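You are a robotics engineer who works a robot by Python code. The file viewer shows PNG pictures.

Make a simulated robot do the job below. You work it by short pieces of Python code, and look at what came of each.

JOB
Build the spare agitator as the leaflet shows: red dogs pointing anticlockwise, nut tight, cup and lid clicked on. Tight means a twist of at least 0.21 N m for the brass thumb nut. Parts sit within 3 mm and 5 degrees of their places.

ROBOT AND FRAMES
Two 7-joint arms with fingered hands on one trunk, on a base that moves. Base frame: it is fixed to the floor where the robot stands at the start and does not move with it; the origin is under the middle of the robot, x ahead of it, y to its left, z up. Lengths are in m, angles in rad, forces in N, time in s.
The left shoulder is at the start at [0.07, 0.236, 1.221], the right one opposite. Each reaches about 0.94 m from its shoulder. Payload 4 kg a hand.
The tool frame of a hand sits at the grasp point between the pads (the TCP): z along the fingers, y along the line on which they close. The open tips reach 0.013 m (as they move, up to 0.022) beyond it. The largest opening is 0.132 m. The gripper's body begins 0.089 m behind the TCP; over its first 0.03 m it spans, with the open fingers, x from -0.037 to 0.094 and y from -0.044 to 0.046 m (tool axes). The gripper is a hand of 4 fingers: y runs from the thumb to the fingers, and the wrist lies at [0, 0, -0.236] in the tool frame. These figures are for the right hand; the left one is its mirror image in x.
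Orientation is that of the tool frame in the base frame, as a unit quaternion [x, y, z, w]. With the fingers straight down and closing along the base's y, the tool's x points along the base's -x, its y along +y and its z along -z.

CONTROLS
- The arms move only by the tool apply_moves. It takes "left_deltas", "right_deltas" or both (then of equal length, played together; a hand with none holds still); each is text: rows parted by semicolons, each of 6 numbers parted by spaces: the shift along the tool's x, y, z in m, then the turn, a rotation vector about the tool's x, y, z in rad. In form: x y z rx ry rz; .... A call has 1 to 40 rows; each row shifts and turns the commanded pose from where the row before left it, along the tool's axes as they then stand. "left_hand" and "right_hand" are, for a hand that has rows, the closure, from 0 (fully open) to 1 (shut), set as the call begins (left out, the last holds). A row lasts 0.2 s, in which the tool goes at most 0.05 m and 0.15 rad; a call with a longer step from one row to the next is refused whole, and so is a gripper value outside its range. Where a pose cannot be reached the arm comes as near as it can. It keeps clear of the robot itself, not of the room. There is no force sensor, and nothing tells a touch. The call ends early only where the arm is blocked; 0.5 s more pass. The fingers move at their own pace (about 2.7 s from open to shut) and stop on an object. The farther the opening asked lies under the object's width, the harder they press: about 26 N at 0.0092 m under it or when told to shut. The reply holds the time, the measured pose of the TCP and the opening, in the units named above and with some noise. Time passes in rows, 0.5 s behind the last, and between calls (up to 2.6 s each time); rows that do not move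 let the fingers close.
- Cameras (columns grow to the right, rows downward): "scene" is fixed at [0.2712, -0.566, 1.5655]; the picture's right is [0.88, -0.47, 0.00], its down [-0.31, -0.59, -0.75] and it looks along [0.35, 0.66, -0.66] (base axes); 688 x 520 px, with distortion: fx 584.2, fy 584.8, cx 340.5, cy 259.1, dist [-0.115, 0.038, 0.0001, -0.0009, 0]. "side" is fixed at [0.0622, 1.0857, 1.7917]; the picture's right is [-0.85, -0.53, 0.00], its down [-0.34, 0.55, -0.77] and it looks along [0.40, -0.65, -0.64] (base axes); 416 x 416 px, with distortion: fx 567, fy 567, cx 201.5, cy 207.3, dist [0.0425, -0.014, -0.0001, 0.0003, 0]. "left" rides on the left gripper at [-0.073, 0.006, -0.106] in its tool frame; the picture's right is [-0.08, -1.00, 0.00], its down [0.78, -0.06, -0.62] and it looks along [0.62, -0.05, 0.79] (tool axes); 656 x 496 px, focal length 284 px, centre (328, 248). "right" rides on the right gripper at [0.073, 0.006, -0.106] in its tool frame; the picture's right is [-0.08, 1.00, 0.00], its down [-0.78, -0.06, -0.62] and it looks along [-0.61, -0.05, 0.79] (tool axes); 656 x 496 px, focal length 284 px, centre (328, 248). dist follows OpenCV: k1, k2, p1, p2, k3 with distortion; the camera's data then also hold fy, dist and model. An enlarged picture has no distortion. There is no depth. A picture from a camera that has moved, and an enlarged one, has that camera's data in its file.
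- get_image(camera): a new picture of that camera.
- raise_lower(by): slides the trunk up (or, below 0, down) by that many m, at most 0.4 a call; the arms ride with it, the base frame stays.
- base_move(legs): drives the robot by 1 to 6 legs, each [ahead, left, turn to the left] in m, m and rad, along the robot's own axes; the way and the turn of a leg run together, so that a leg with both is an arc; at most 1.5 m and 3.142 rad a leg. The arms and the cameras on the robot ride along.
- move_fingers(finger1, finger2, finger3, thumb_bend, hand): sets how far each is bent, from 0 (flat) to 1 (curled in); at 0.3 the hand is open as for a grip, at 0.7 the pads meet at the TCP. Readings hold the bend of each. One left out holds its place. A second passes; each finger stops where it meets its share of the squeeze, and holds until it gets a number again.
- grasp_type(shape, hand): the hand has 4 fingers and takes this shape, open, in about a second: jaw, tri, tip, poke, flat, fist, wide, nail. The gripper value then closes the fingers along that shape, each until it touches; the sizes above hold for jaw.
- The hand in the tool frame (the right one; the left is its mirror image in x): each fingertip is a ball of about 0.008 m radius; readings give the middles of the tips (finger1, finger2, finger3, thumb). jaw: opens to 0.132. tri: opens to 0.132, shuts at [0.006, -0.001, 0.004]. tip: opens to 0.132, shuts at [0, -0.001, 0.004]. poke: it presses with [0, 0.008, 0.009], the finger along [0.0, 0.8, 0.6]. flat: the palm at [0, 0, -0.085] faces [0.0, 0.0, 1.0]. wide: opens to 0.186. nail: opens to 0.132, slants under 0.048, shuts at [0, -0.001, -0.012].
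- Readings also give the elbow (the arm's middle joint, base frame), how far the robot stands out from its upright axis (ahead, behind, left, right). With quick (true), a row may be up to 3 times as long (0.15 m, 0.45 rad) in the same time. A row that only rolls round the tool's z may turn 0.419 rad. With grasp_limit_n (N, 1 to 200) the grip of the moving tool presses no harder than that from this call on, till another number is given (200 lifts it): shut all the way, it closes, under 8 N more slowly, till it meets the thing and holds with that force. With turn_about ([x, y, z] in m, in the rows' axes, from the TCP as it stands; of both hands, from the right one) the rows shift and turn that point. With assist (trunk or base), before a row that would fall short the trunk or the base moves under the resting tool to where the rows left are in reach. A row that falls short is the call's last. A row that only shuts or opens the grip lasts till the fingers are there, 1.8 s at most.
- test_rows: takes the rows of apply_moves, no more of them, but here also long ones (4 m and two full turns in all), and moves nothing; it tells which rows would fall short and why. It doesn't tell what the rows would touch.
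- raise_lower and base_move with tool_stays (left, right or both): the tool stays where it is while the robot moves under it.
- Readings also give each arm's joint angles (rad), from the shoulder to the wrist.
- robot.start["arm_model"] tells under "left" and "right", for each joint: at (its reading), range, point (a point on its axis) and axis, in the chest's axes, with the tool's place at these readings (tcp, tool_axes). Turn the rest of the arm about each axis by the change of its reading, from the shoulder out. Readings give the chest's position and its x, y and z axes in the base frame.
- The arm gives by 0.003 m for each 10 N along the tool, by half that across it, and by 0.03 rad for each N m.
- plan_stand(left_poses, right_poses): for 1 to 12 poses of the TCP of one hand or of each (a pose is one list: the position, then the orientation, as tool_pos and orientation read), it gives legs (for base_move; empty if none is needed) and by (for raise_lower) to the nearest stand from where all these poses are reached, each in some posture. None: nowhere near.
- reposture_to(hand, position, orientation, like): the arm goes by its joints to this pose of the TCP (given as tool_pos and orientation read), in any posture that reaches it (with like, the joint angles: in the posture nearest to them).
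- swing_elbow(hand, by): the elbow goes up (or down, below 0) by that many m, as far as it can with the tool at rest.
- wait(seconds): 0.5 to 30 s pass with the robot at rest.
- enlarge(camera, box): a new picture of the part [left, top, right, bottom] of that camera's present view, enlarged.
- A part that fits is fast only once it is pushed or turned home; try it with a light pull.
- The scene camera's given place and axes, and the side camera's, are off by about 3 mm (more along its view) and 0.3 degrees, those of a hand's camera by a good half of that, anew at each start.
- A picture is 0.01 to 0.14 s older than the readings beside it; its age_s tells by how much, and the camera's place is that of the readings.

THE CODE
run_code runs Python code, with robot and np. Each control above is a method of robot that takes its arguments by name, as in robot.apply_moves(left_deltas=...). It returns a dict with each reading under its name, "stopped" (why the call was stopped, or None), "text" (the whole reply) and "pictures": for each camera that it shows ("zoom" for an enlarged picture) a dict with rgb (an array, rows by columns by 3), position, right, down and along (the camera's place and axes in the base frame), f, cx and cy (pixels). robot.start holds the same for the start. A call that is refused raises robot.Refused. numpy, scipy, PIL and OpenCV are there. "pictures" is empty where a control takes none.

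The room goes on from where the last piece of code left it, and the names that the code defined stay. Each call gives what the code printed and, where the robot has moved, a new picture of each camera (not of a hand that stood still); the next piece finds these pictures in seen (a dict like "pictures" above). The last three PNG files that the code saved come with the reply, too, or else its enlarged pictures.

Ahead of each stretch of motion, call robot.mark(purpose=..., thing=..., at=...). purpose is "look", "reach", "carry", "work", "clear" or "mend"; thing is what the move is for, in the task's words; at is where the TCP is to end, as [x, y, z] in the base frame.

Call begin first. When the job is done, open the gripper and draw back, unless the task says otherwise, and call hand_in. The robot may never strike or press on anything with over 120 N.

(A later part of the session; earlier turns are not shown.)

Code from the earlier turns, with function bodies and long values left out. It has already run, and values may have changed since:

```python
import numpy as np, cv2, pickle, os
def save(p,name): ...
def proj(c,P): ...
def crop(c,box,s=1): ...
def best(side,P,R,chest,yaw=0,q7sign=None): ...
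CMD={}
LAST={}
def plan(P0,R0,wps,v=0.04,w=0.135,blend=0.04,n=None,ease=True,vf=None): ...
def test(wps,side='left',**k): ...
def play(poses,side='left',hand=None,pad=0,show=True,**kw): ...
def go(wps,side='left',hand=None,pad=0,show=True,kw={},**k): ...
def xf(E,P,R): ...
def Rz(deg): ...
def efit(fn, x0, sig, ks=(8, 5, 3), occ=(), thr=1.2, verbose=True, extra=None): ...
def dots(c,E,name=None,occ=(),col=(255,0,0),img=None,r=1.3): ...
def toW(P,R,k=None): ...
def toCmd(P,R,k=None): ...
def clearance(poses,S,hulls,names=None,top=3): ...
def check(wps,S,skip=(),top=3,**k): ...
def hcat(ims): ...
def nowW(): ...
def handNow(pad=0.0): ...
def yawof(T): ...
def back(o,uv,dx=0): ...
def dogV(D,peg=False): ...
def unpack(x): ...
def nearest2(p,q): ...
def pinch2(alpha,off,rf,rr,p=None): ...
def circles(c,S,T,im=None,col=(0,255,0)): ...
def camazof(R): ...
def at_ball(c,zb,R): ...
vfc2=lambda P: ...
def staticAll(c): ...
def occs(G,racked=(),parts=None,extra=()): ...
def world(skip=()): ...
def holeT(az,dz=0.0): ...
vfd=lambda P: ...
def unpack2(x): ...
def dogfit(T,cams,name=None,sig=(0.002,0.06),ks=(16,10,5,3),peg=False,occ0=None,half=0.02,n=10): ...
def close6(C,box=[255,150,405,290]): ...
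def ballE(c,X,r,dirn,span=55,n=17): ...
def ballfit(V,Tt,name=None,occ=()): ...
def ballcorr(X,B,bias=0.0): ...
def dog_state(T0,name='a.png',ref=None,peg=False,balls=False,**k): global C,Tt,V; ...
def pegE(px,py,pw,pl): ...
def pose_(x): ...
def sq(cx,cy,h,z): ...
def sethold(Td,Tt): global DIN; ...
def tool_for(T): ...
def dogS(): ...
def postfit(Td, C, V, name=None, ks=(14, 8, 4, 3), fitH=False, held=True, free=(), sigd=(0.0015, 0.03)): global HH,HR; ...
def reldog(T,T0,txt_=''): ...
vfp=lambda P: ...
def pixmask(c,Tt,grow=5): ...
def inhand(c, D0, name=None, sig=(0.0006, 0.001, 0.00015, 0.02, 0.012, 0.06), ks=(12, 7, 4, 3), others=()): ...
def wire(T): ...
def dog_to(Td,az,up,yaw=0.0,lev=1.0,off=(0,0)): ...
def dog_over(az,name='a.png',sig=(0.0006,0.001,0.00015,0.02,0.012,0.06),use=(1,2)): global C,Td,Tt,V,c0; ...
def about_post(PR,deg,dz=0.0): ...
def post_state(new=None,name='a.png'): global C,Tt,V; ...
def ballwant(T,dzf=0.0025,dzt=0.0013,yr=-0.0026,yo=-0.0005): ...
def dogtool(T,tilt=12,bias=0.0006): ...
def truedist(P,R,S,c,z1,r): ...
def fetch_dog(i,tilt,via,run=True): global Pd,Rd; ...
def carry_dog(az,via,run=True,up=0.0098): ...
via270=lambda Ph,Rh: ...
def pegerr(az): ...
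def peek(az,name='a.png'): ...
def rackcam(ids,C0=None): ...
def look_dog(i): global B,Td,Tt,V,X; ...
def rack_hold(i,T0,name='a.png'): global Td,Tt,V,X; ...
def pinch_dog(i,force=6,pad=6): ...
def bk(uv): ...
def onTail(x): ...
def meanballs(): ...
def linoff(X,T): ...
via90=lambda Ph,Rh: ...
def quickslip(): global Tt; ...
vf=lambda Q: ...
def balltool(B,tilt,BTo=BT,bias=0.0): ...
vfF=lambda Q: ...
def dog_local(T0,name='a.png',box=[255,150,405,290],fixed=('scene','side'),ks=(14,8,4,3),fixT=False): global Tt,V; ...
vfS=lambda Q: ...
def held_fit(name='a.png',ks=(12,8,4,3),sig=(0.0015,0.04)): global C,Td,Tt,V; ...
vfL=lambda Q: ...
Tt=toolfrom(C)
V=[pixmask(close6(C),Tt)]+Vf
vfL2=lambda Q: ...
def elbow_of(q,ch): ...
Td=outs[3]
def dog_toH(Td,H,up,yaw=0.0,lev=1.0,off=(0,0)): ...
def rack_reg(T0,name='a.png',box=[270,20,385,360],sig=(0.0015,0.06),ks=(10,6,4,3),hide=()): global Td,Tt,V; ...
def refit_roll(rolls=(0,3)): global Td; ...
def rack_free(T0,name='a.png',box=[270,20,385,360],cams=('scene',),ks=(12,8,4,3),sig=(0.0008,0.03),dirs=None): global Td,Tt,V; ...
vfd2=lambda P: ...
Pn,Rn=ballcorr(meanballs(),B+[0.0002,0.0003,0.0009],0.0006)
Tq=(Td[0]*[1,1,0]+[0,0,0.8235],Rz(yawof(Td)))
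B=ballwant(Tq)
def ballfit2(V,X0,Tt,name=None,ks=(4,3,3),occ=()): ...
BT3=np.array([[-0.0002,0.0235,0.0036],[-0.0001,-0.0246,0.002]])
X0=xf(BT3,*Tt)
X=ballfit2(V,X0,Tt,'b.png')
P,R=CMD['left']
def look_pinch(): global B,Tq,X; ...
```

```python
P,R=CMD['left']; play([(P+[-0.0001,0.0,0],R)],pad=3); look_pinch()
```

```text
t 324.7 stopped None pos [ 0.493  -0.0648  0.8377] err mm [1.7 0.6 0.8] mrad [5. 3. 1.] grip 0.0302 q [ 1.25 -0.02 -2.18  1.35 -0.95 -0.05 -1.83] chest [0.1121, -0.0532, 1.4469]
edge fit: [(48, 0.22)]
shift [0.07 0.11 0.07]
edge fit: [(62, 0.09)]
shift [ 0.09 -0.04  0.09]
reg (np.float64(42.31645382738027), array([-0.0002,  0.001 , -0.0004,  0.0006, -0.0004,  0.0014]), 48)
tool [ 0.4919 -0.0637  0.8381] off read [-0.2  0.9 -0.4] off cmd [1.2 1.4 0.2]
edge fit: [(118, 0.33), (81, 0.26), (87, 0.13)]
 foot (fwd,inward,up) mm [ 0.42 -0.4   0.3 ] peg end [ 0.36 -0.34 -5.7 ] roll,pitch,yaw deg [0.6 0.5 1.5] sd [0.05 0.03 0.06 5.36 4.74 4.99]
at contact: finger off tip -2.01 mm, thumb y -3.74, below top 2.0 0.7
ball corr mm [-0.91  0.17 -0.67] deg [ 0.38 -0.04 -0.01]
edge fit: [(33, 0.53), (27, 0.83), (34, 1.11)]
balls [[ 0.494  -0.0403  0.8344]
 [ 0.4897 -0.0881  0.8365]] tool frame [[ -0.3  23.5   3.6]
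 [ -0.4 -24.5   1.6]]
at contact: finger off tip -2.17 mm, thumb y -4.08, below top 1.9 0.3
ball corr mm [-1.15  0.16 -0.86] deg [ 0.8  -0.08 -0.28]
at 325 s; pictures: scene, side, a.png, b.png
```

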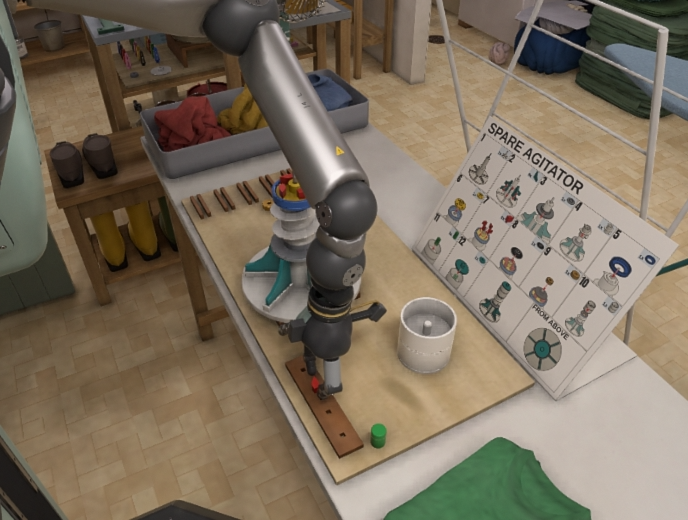

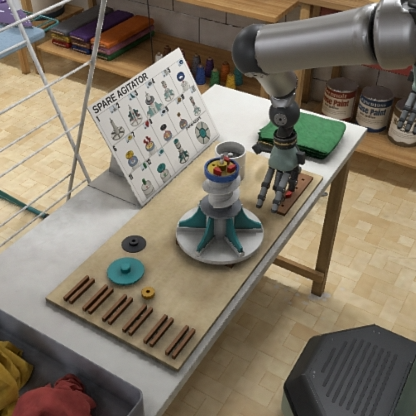

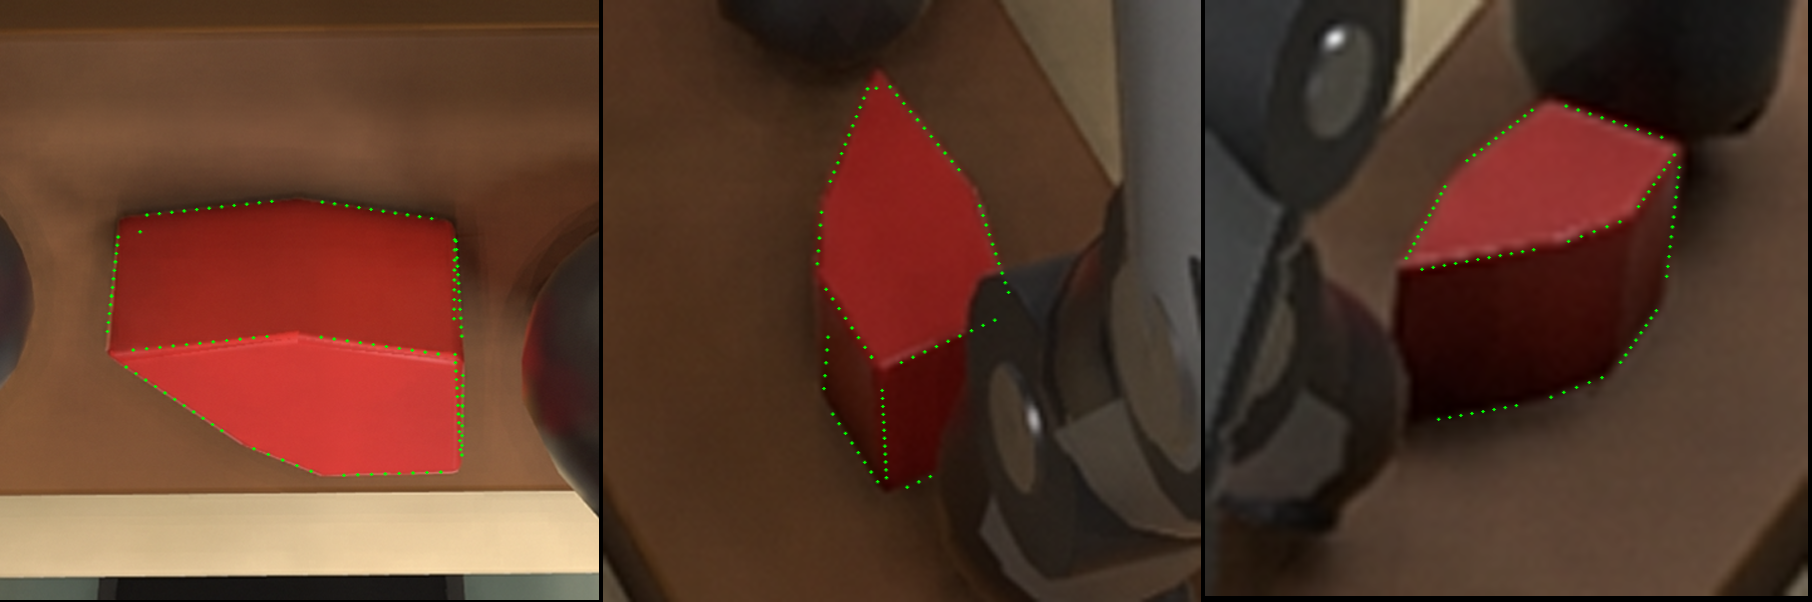

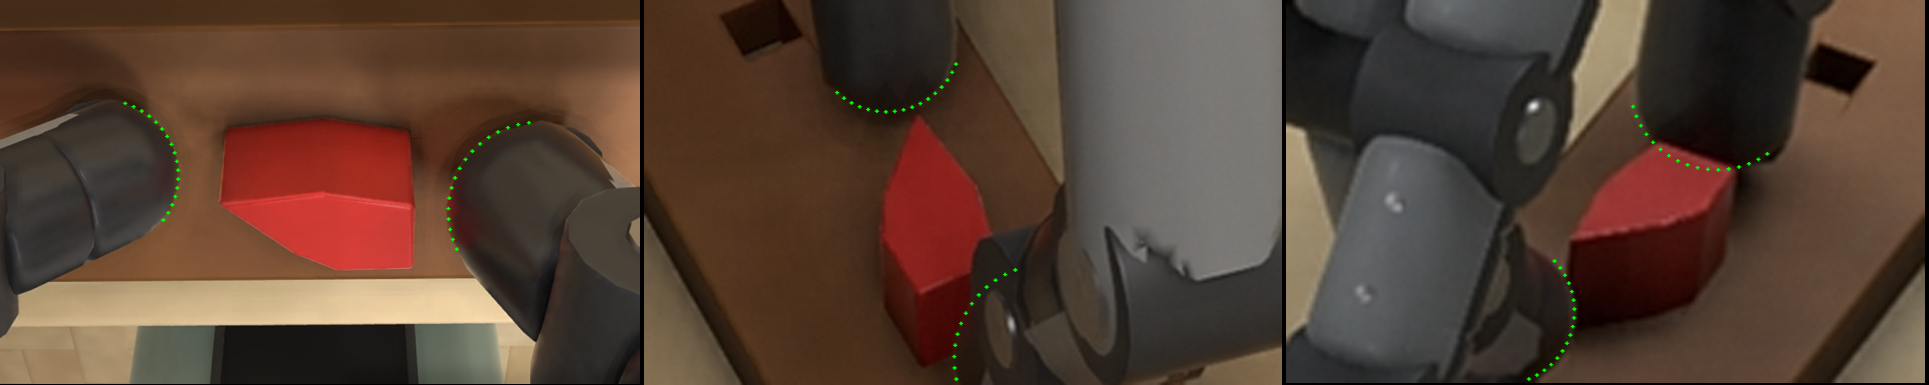

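```python
P,R=CMD['left']; play([(P+[-0.00045,0.0,-0.0002],R)],pad=2); look_pinch()
```

```text
t 325.4 stopped None pos [ 0.4913 -0.0662  0.8371] err mm [ 0.4 -0.8  0.4] mrad [5. 3. 1.] grip 0.0302 q [ 1.25 -0.02 -2.18  1.35 -0.95 -0.05 -1.83] chest [0.1121, -0.0533, 1.4469]
edge fit: [(45, 0.19)]
shift [0.07 0.11 0.07]
edge fit: [(58, 0.09)]
shift [ 0.09 -0.04  0.09]
reg (np.float64(43.291103735213014), array([ 0.0004,  0.0021,  0.0004,  0.0008, -0.0004,  0.0019]), 50)
tool [ 0.491  -0.0637  0.8383] off read [0.4 2.  0.3] off cmd [0.7 1.3 0.6]
edge fit: [(119, 0.3), (80, 0.27), (84, 0.1)]
 foot (fwd,inward,up) mm [ 0.39 -0.37  0.32] peg end [ 0.34 -0.3  -5.68] roll,pitch,yaw deg [0.6 0.5 1.5] sd [0.05 0.03 0.06 5.33 4.64 4.84]
at contact: finger off tip -1.14 mm, thumb y -2.89, below top 1.8 0.4
ball corr mm [-0.04  0.18 -0.9 ] deg [ 0.37 -0.04 -0.03]
edge fit: [(33, 0.58), (29, 0.87), (33, 0.91)]
balls [[ 0.4931 -0.0403  0.8347]
 [ 0.4889 -0.0882  0.8367]] tool frame [[ -0.4  23.5   3.5]
 [ -0.4 -24.5   1.6]]
at contact: finger off tip -1.36 mm, thumb y -3.26, below top 1.6 0.1
ball corr mm [-0.34  0.16 -1.13] deg [ 0.73 -0.08 -0.27]
at 325 s; pictures: scene, side, a.png, b.png
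```

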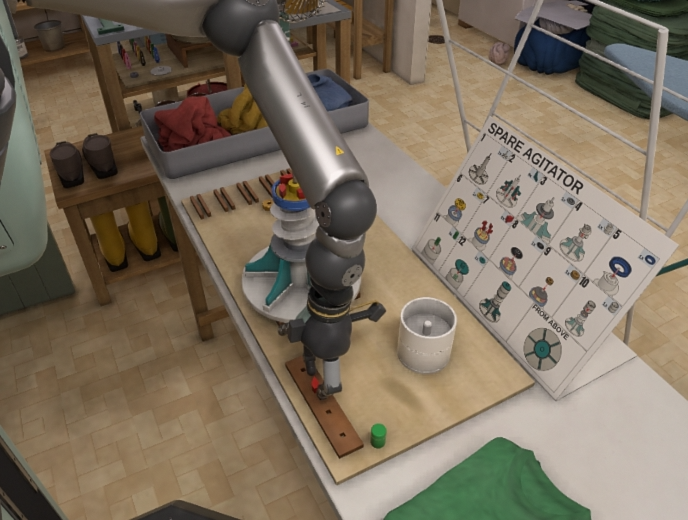

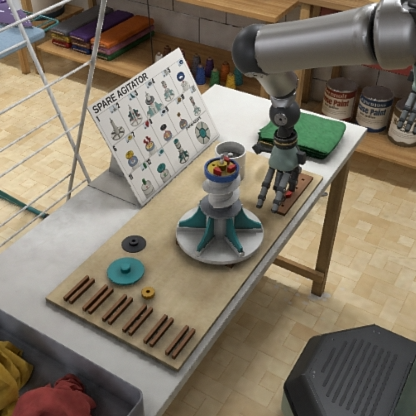

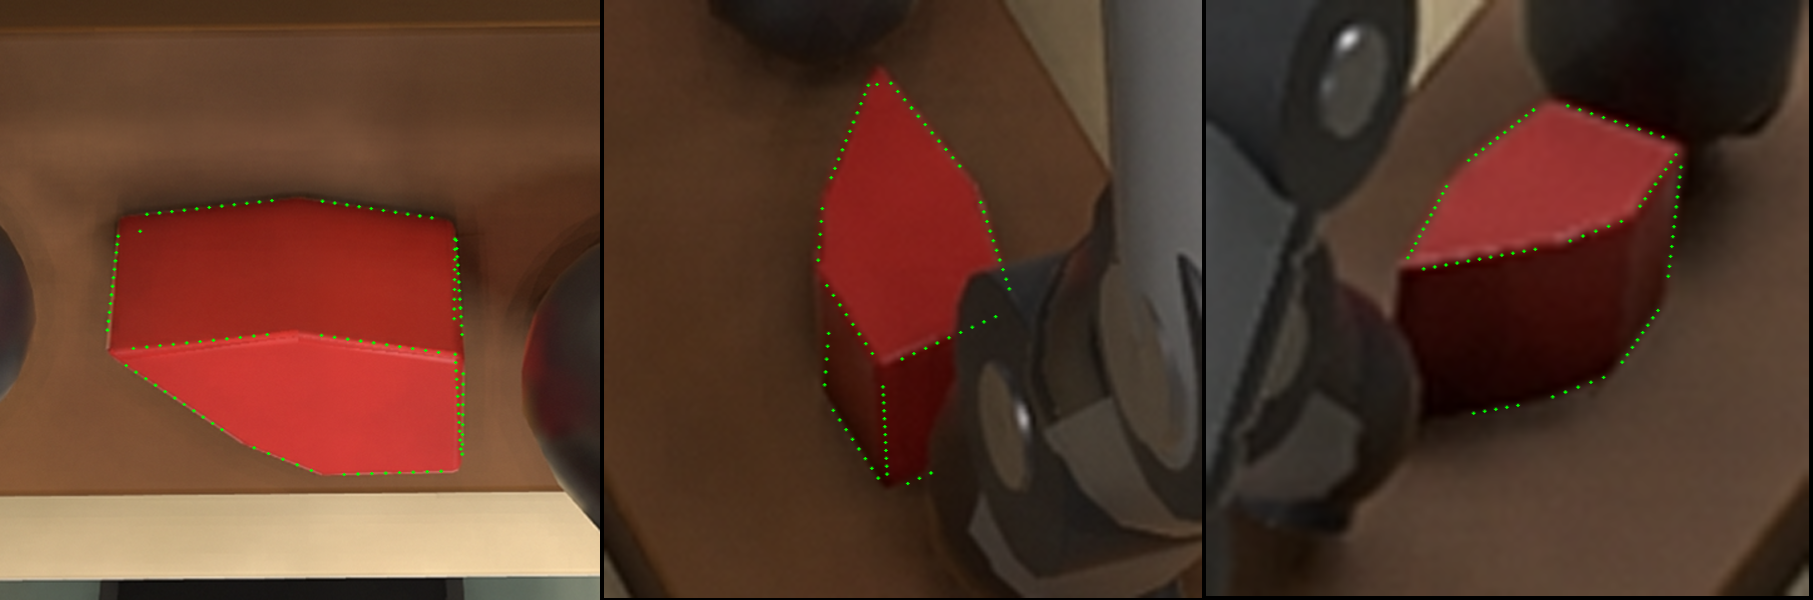

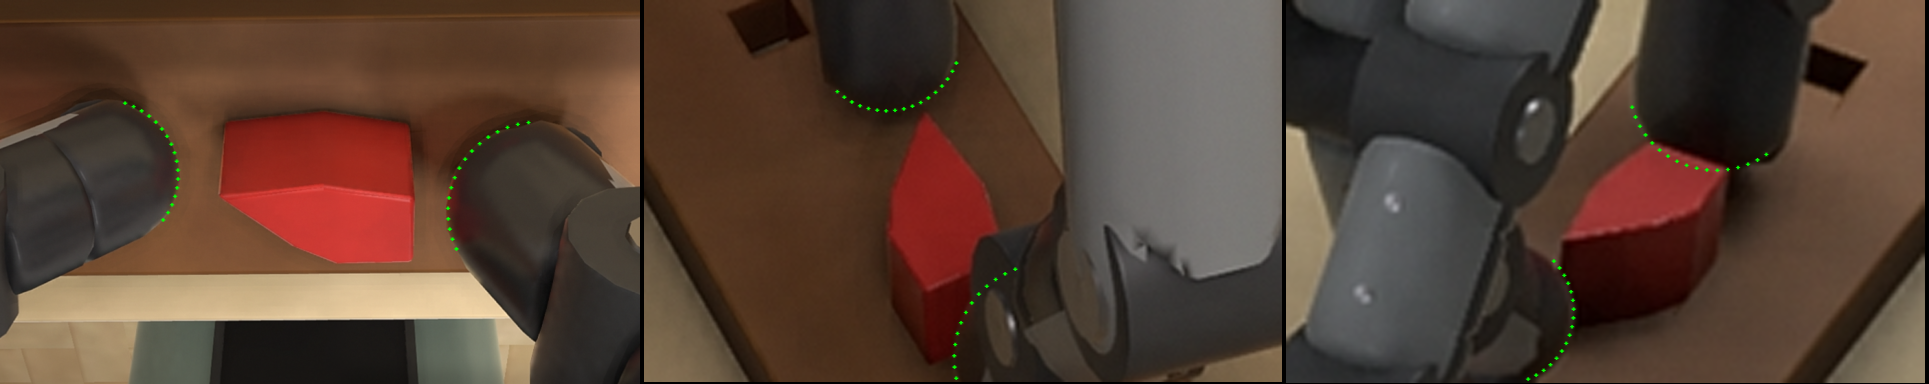

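```python
P,R=CMD['left']; play([(P+[0,0.0,-0.001],R)],pad=2); look_pinch()
```

```text
t 326.1 stopped None pos [ 0.4911 -0.0659  0.8354] err mm [ 0.2 -0.5 -0.3] mrad [5. 3. 1.] grip 0.0302 q [ 1.25 -0.02 -2.18  1.35 -0.95 -0.05 -1.83] chest [0.1121, -0.0533, 1.4469]
edge fit: [(43, 0.21)]
shift [0.07 0.1  0.07]
edge fit: [(58, 0.09)]
shift [ 0.09 -0.04  0.09]
reg (np.float64(41.973881052677015), array([-0.    ,  0.0017,  0.0007,  0.0003, -0.    ,  0.0014]), 48)
tool [ 0.4904 -0.0639  0.8371] off read [-0.   1.6  0.7] off cmd [0.1 1.2 0.4]
edge fit: [(119, 0.36), (79, 0.31), (84, 0.09)]
 foot (fwd,inward,up) mm [ 0.4  -0.39  0.27] peg end [ 0.35 -0.32 -5.73] roll,pitch,yaw deg [0.6 0.4 1.4] sd [0.05 0.03 0.06 5.1  4.63 4.78]
at contact: finger off tip -0.49 mm, thumb y -2.31, below top 3.0 1.6
ball corr mm [0.58 0.35 0.3 ] deg [ 0.4  -0.04 -0.15]
edge fit: [(34, 0.48), (23, 1.3), (28, 0.38)]
balls [[ 0.4925 -0.0405  0.8334]
 [ 0.4879 -0.0884  0.8351]] tool frame [[ -0.3  23.5   3.6]
 [ -0.1 -24.6   2. ]]
at contact: finger off tip -0.58 mm, thumb y -2.34, below top 3.0 1.7
ball corr mm [0.53 0.37 0.33] deg [ 0.36 -0.04 -0.06]
at 326 s; pictures: scene, side, a.png, b.png
```

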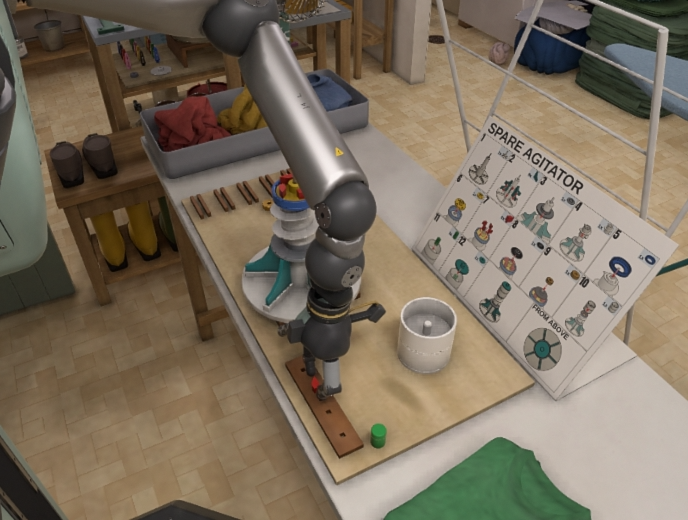

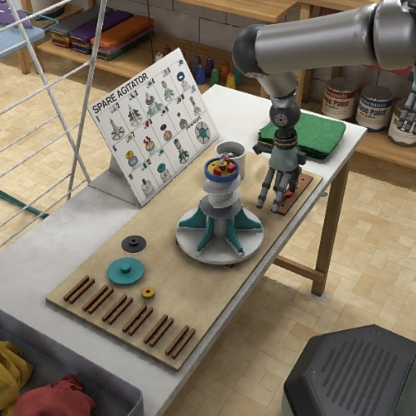

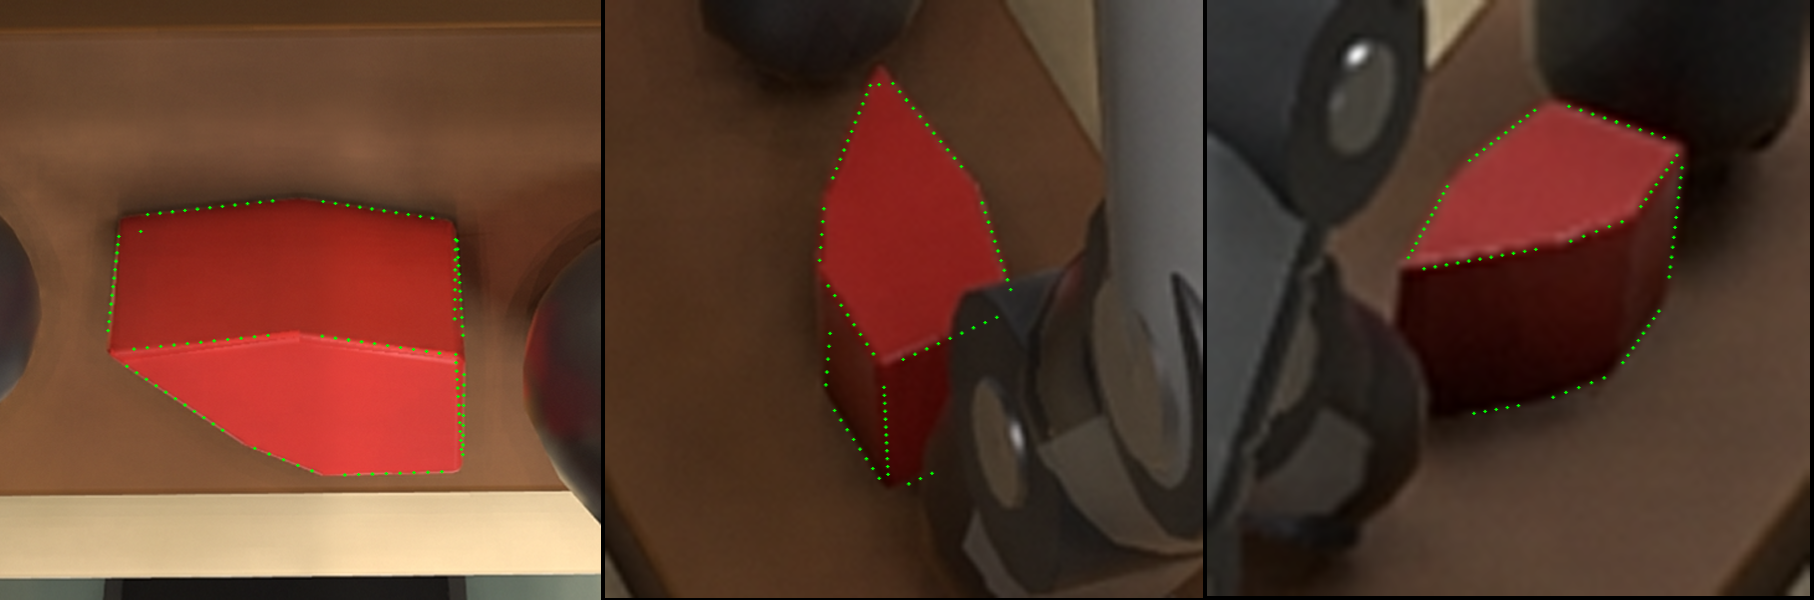

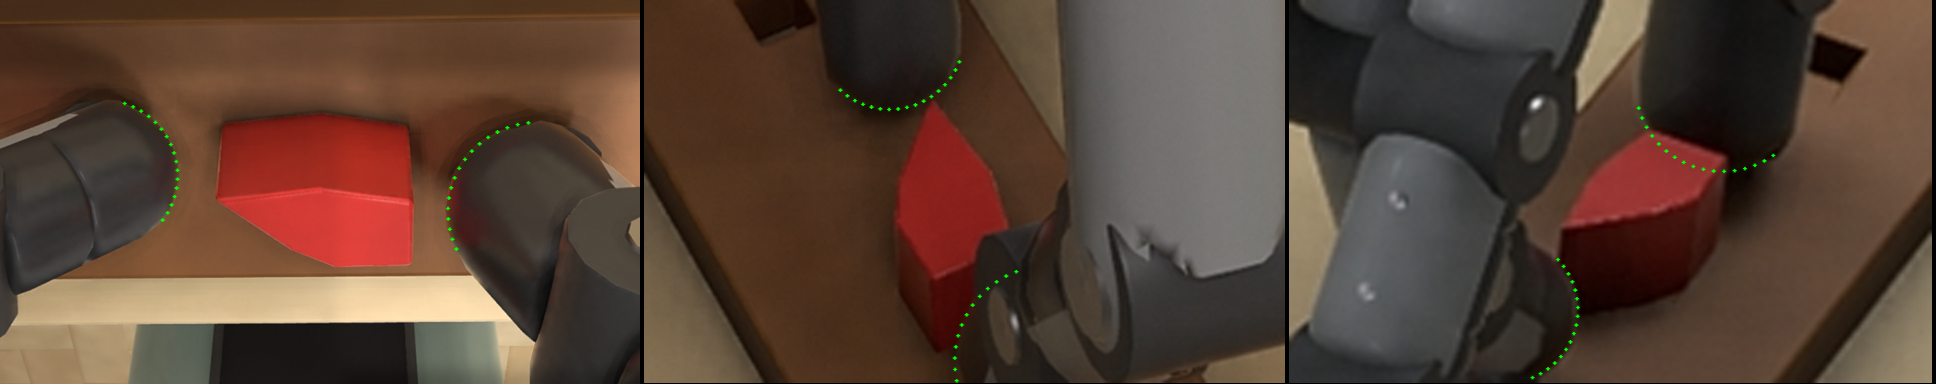

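```python
P,R=CMD['left']; play([(P+[0.0004,0.0001,0.0],R)],pad=2); look_pinch()
```

```text
t 326.8 stopped None pos [ 0.4915 -0.0655  0.8357] err mm [ 0.2 -0.2 -0. ] mrad [5. 3. 1.] grip 0.0302 q [ 1.25 -0.02 -2.18  1.35 -0.95 -0.05 -1.83] chest [0.1121, -0.0532, 1.4469]
edge fit: [(45, 0.18)]
shift [0.07 0.11 0.07]
edge fit: [(59, 0.09)]
shift [ 0.09 -0.04  0.09]
reg (np.float64(42.32655593983942), array([-0.    ,  0.0018,  0.0007,  0.0002, -0.0001,  0.0012]), 48)
tool [ 0.4909 -0.0635  0.8373] off read [-0.   1.7  0.7] off cmd [0.2 1.5 0.7]
edge fit: [(119, 0.31), (78, 0.32), (85, 0.11)]
 foot (fwd,inward,up) mm [ 0.37 -0.39  0.27] peg end [ 0.31 -0.33 -5.73] roll,pitch,yaw deg [0.6 0.5 1.4] sd [0.05 0.03 0.06 5.07 4.64 4.63]
at contact: finger off tip -0.90 mm, thumb y -2.69, below top 2.7 1.4
ball corr mm [ 0.14 -0.14  0.05] deg [ 0.4  -0.04 -0.1 ]
edge fit: [(33, 0.54), (26, 1.21), (26, 0.57)]
balls [[ 0.493  -0.0401  0.8337]
 [ 0.4885 -0.088   0.8355]] tool frame [[ -0.3  23.5   3.5]
 [ -0.3 -24.6   1.9]]
at contact: finger off tip -1.05 mm, thumb y -2.85, below top 2.7 1.3
ball corr mm [-0.01 -0.12 -0.  ] deg [ 0.42 -0.04 -0.12]
at 327 s; pictures: scene, side, a.png, b.png
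```

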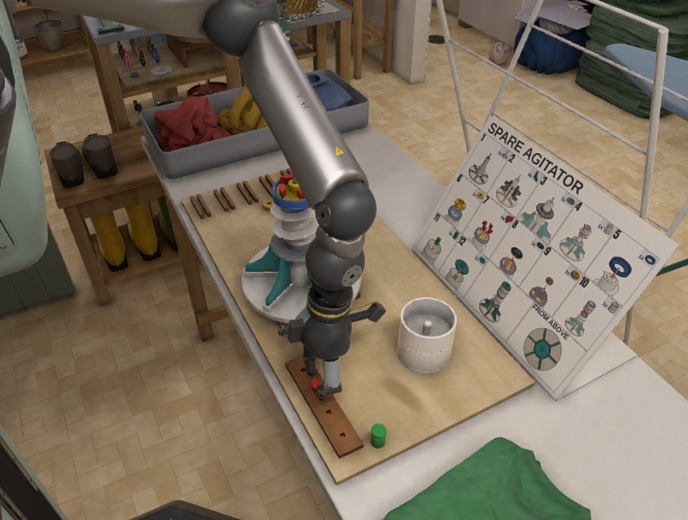

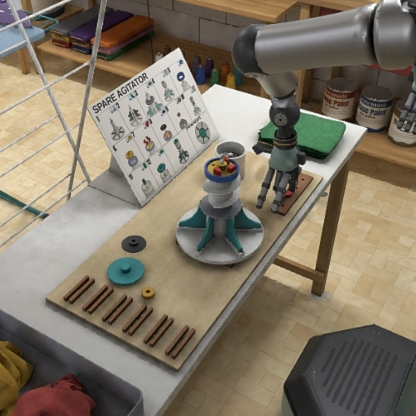

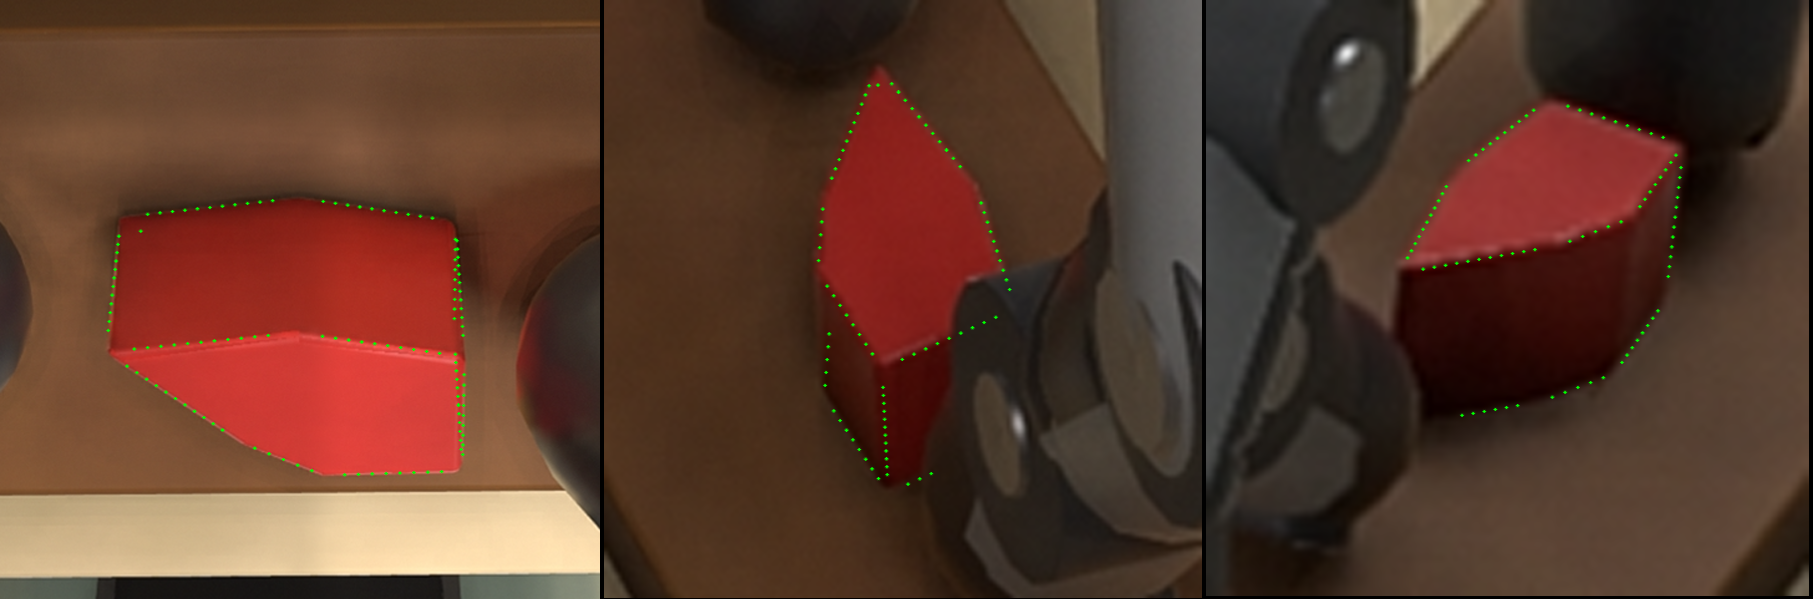

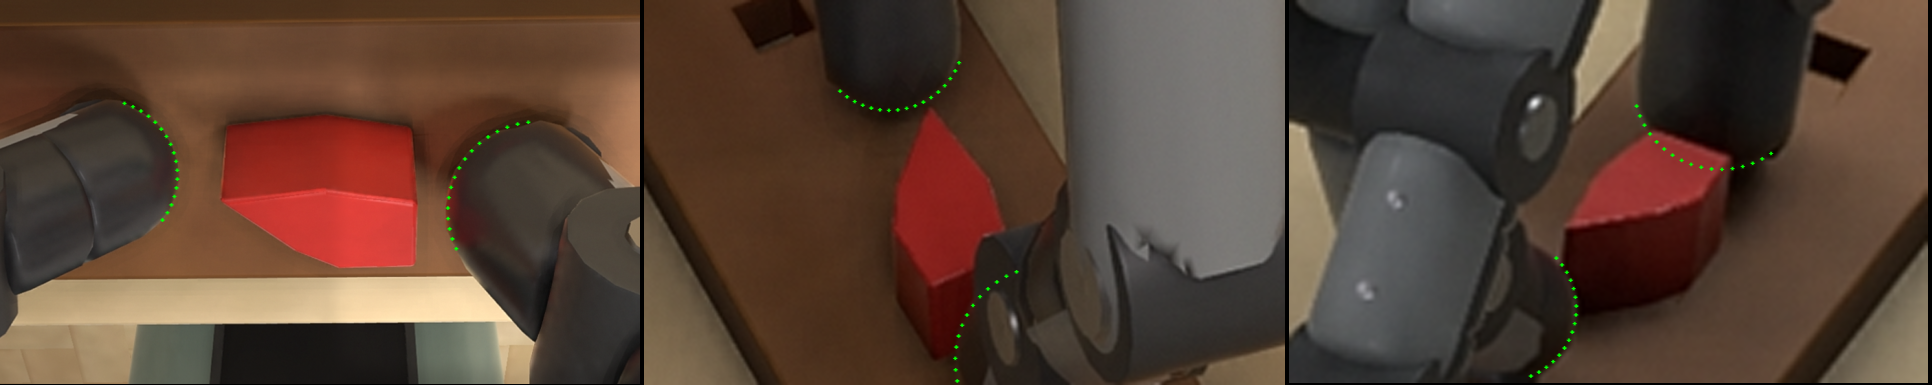

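```python
Tbefore=Td; P,R=CMD['left']; play([(P,R)],hand=1.0,pad=6,grasp_limit_n=5.5); print(LAST['left_fingertips'])
rack_free(Td,box=[130,120,520,290],cams=('scene','side'),sig=(0.001,0.05)); reldog(Td,Tbefore,'moved by')
F=np.array(LAST['left_fingertips'])[[1,3]]; X0=xf(np.c_[BT3[:,0],F[:,1]+0.0011,BT3[:,2]],*Tt); X=ballfit2(V,X0,Tt,'b.png'); print('balls in dog frame',((X-Td[0])@Td[1]*1000).round(1)); linoff(X,Td); sethold(Td,Tt)
```

```text
t 328.8 stopped None pos [ 0.4915 -0.0655  0.8356] err mm [ 0.2 -0.2 -0.1] mrad [5. 3. 1.] grip 0.0193 q [ 1.25 -0.02 -2.18  1.35 -0.95 -0.05 -1.83] chest [0.1121, -0.0533, 1.4469]
[[-0.0232, 0.0859, -0.0002], [-0.0001, 0.0157, 0.0055], [0.0229, 0.0817, 0.0023], [0.0003, -0.0203, 0.0027]]
edge fit: [(48, 0.2)]
shift [0.06 0.11 0.07]
edge fit: [(39, 0.08)]
shift [ 0.08 -0.03  0.08]
reg (np.float64(42.051559830555945), array([-0.    ,  0.0018,  0.0008,  0.0004,  0.    ,  0.0015]), 48)
tool [ 0.4909 -0.0635  0.8373] off read [-0.   1.7  0.8] off cmd [0.2 1.5 0.7]
edge fit: [(70, 0.28), (65, 0.36), (67, 0.16)]
 foot (fwd,inward,up) mm [ 0.12 -0.26  0.56] peg end [ 0.1  -0.23 -5.44] roll,pitch,yaw deg [0.3 0.2 0.4] sd [0.06 0.06 0.07 8.9  5.11 8.25]
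moved by foot (fwd,inward,up) mm [-0.25  0.14  0.29] peg end [-0.21  0.11 -5.71] roll,pitch,yaw deg [-0.3 -0.4 -1. ] sd [0.06 0.06 0.07 8.9  5.11 8.25]
edge fit: [(31, 1.05), (24, 0.79), (27, 0.66)]
balls [[ 0.4922 -0.0469  0.8338]
 [ 0.4889 -0.0827  0.8353]] tool frame [[ -0.2  16.6   3.5]
 [ -0.2 -19.3   2.1]]
balls in dog frame [[ 22.   -6.6  10. ]
 [-13.7  -3.1  11.4]]
at contact: finger off tip -0.55 mm, thumb y -3.11, below top 3.1 1.7
at 329 s; pictures: scene, left, side, a.png, b.png
```

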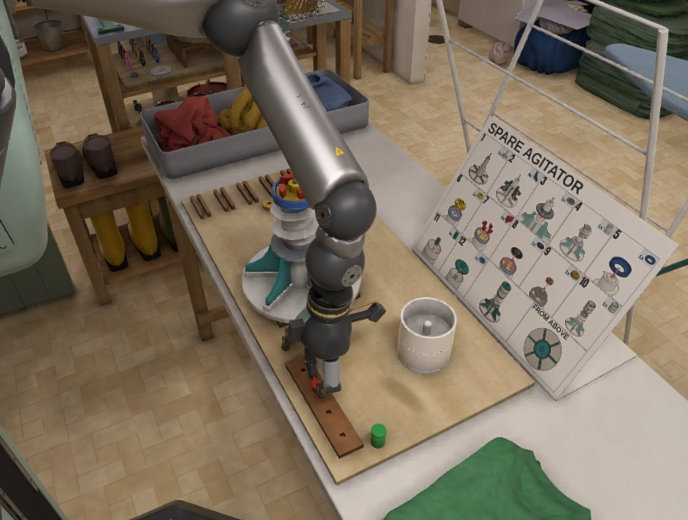

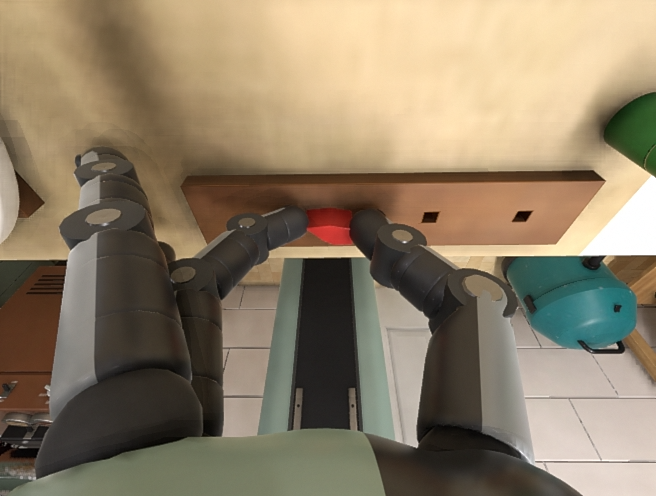

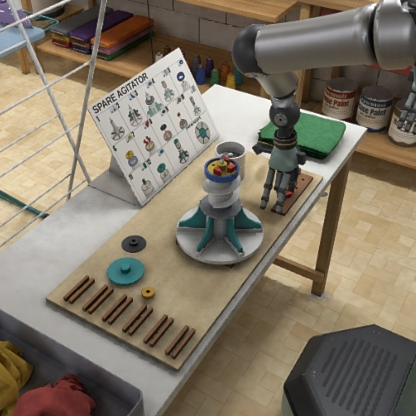

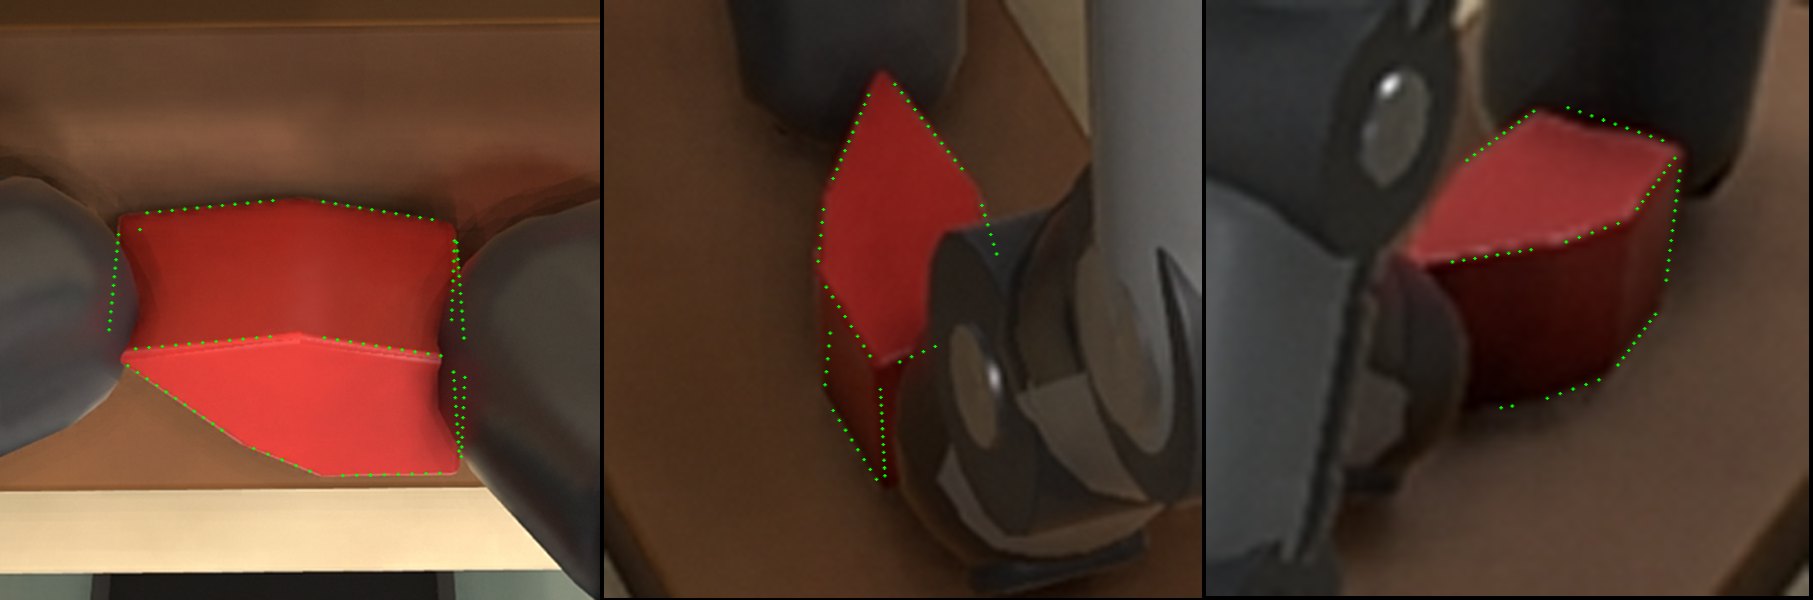

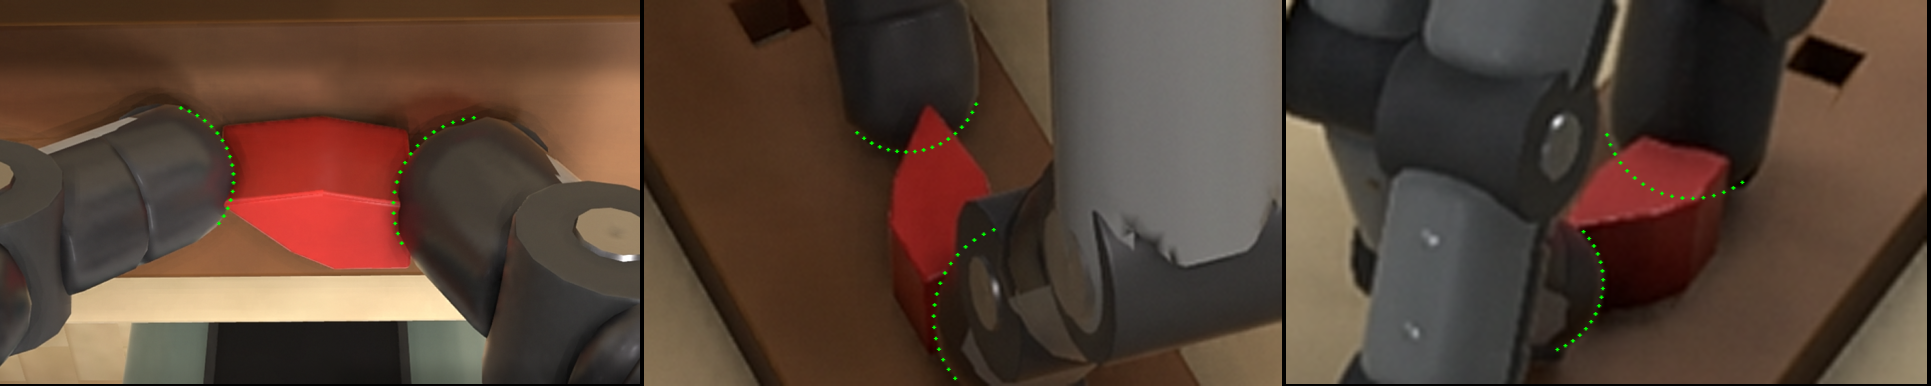

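```python
robot.mark(purpose='carry',thing='red dog',at=tool_for(holeT(0))[0].tolist())
cbefore=V[0]; P,R=CMD['left']; go([(P+[0,0,0.0095],R)],v=0.004,pad=2); print(LAST['left_fingertips'])
T=quickslip()
```

```text
t 330.1 stopped None pos [ 0.4912 -0.0637  0.8448] err mm [-0.1  1.6 -0.4] mrad [5. 1. 1.] grip 0.0193 q [ 1.27 -0.01 -2.17  1.38 -0.96 -0.06 -1.81] chest [0.1121, -0.0532, 1.4469]
[[-0.0232, 0.0859, -0.0002], [-0.0001, 0.0157, 0.0055], [0.0237, 0.0801, 0.0023], [0.0003, -0.0203, 0.0027]]
edge fit: [(163, 0.32)]
slip (fwd,in,up) mm [-0.   -0.17  0.18] deg [0.1 0.3 0.5]
at 330 s; pictures: scene, left, side, a.png
```

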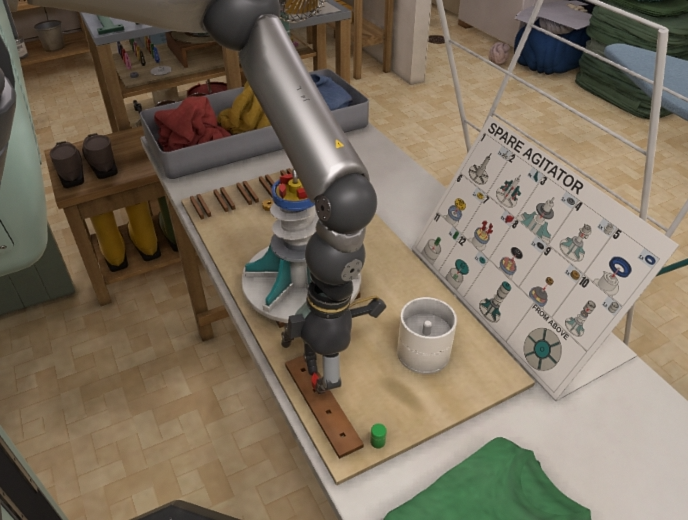

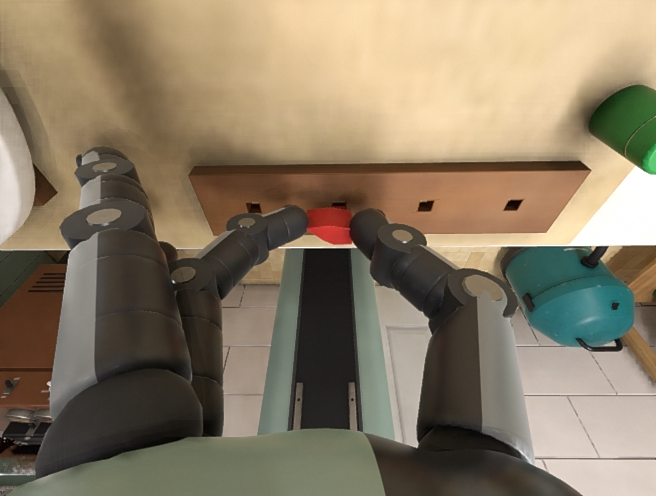

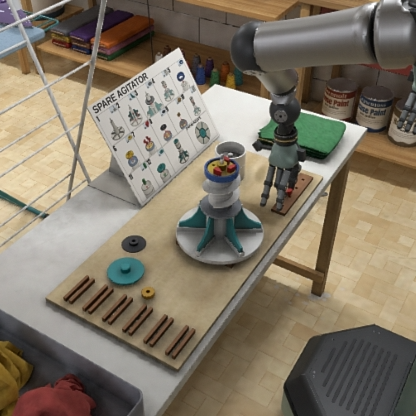

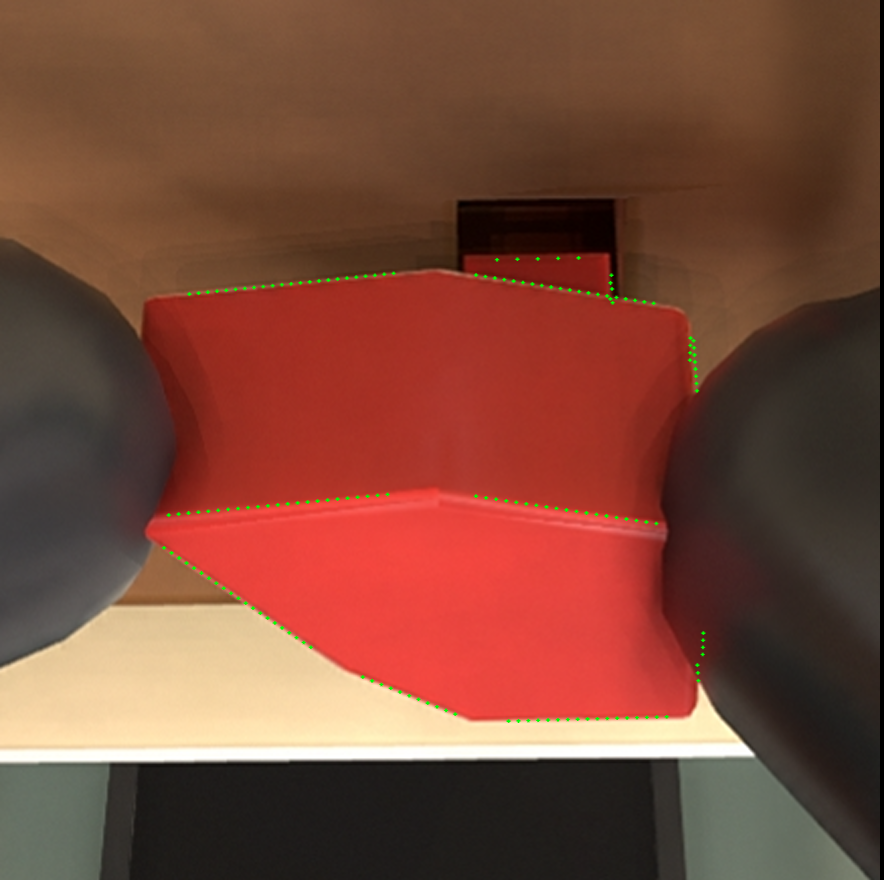

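```python
Ph,Rh=tool_for((holeT(0,0.0105)[0],Rz(1.0)@holeT(0)[1])); P,R=nowW(); print(Ph,camazof(Rh),Rh[:,2])
wc=[toCmd(P+[0,0,0.03],R)+(0.02,),toCmd(np.array([0.575,-0.01,1.06]),Rh)+(0.07,),toCmd(np.array([0.603,0.13,1.103]),Rh)+(0.04,),toCmd(Ph+[0.002,0,0.028],Rh)+(0.012,),toCmd(Ph,Rh)]
vfC=lambda Q: 0.011 if np.linalg.norm(Q-Ph)<0.022 else (0.012 if np.linalg.norm(Q-P)<0.011 else (0.025 if np.linalg.norm(Q-Ph)<0.06 else 0.036))
S=np.vstack([handNow(),dogS()]); ps=check(wc,S,top=7,vf=vfC,skip=('rack','table')); r=test(wc,vf=vfC)
fine=[toW(*p) for p in plan(*CMD['left'],wc,v=0.005,ease=False)]; print('mid',clearance([p for p in fine if np.linalg.norm(p[0]-Ph)>0.02],S,*world(('rack','table')),5))
ch=np.array(LAST['chest position'])
for p in ps[::3]: print(p[0],best('left',*p,ch))
```

```text
[0.5983 0.1665 1.052 ] -7.440122473814583 [-0.1358  0.0173 -0.9906]
clear
   (1.5, 'set28', 'row', 55, [-0.001, -0.009, 0.02, 0.0])
   (4.2, 'dog280', 'row', 55, [0.0, -0.023, -0.002, 0.01])
   (4.5, 'set29', 'row', 55, [-0.001, -0.009, 0.02, 0.0])
   (6.4, 'set30', 'row', 55, [0.007, -0.008, 0.015, 0.0])
   (8.6, 'bolt', 'row', 38, [0.024, 0.08, 0.002, 0.008])
   (13.5, 'post', 'row', 55, [-0.001, -0.009, 0.02, 0.0])
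   (13.9, 'dog100', 'row', 55, [0.007, -0.001, 0.015, 0.0])
17 rows; every row is in reach
left fingertips at the last pose, as now bent (base frame): [[0.632, 0.248, 1.049], [0.6, 0.181, 1.047], [0.586, 0.248, 1.054], [0.596, 0.146, 1.049]]
mid [(7.2, 'bolt', 'row', 60, [0.024, 0.08, 0.002, 0.008]), (15.1, 'set30', 'row', 83, [0.005, -0.009, 0.02, 0.0]), (16.9, 'dog280', 'row', 53, [-0.023, 0.086, -0.0, 0.008]), (17.9, 'dog100', 'row', 83, [0.005, -0.003, 0.02, 0.0]), (20.5, 'set28', 'row', 49, [0.024, 0.08, 0.002, 0.008])]
[ 0.4912 -0.0651  0.8495] (array([ 1.2464,  0.0218, -2.1159,  1.3834, -1.0064, -0.0866, -1.85  ]), np.float64(0.423253405210486))
[ 0.5153 -0.0486  0.9277] (array([ 1.4685,  0.0735, -2.1373,  1.5708, -1.0185,  0.0352, -1.75  ]), np.float64(0.42834464807552886))
[ 0.5578 -0.0191  1.0204] (array([ 1.7271,  0.1439, -2.1655,  1.68  , -1.0104,  0.2302, -1.75  ]), np.float64(0.4001188276322325))
[0.5891 0.0588 1.0803] (array([ 1.87  ,  0.3381, -2.1805,  1.7547, -1.0691,  0.3187, -1.9   ]), np.float64(0.38513395580701903))
[0.6017 0.1503 1.0892] (array([ 1.9104,  0.5402, -2.2306,  1.7742, -1.1164,  0.3103, -2.1   ]), np.float64(0.33501208069716304))
[0.5987 0.1663 1.0541] (array([ 1.8247,  0.5762, -2.2241,  1.7469, -1.1067,  0.2387, -2.15  ]), np.float64(0.34151249973154485))
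at 330 s; pictures: scene, side
```

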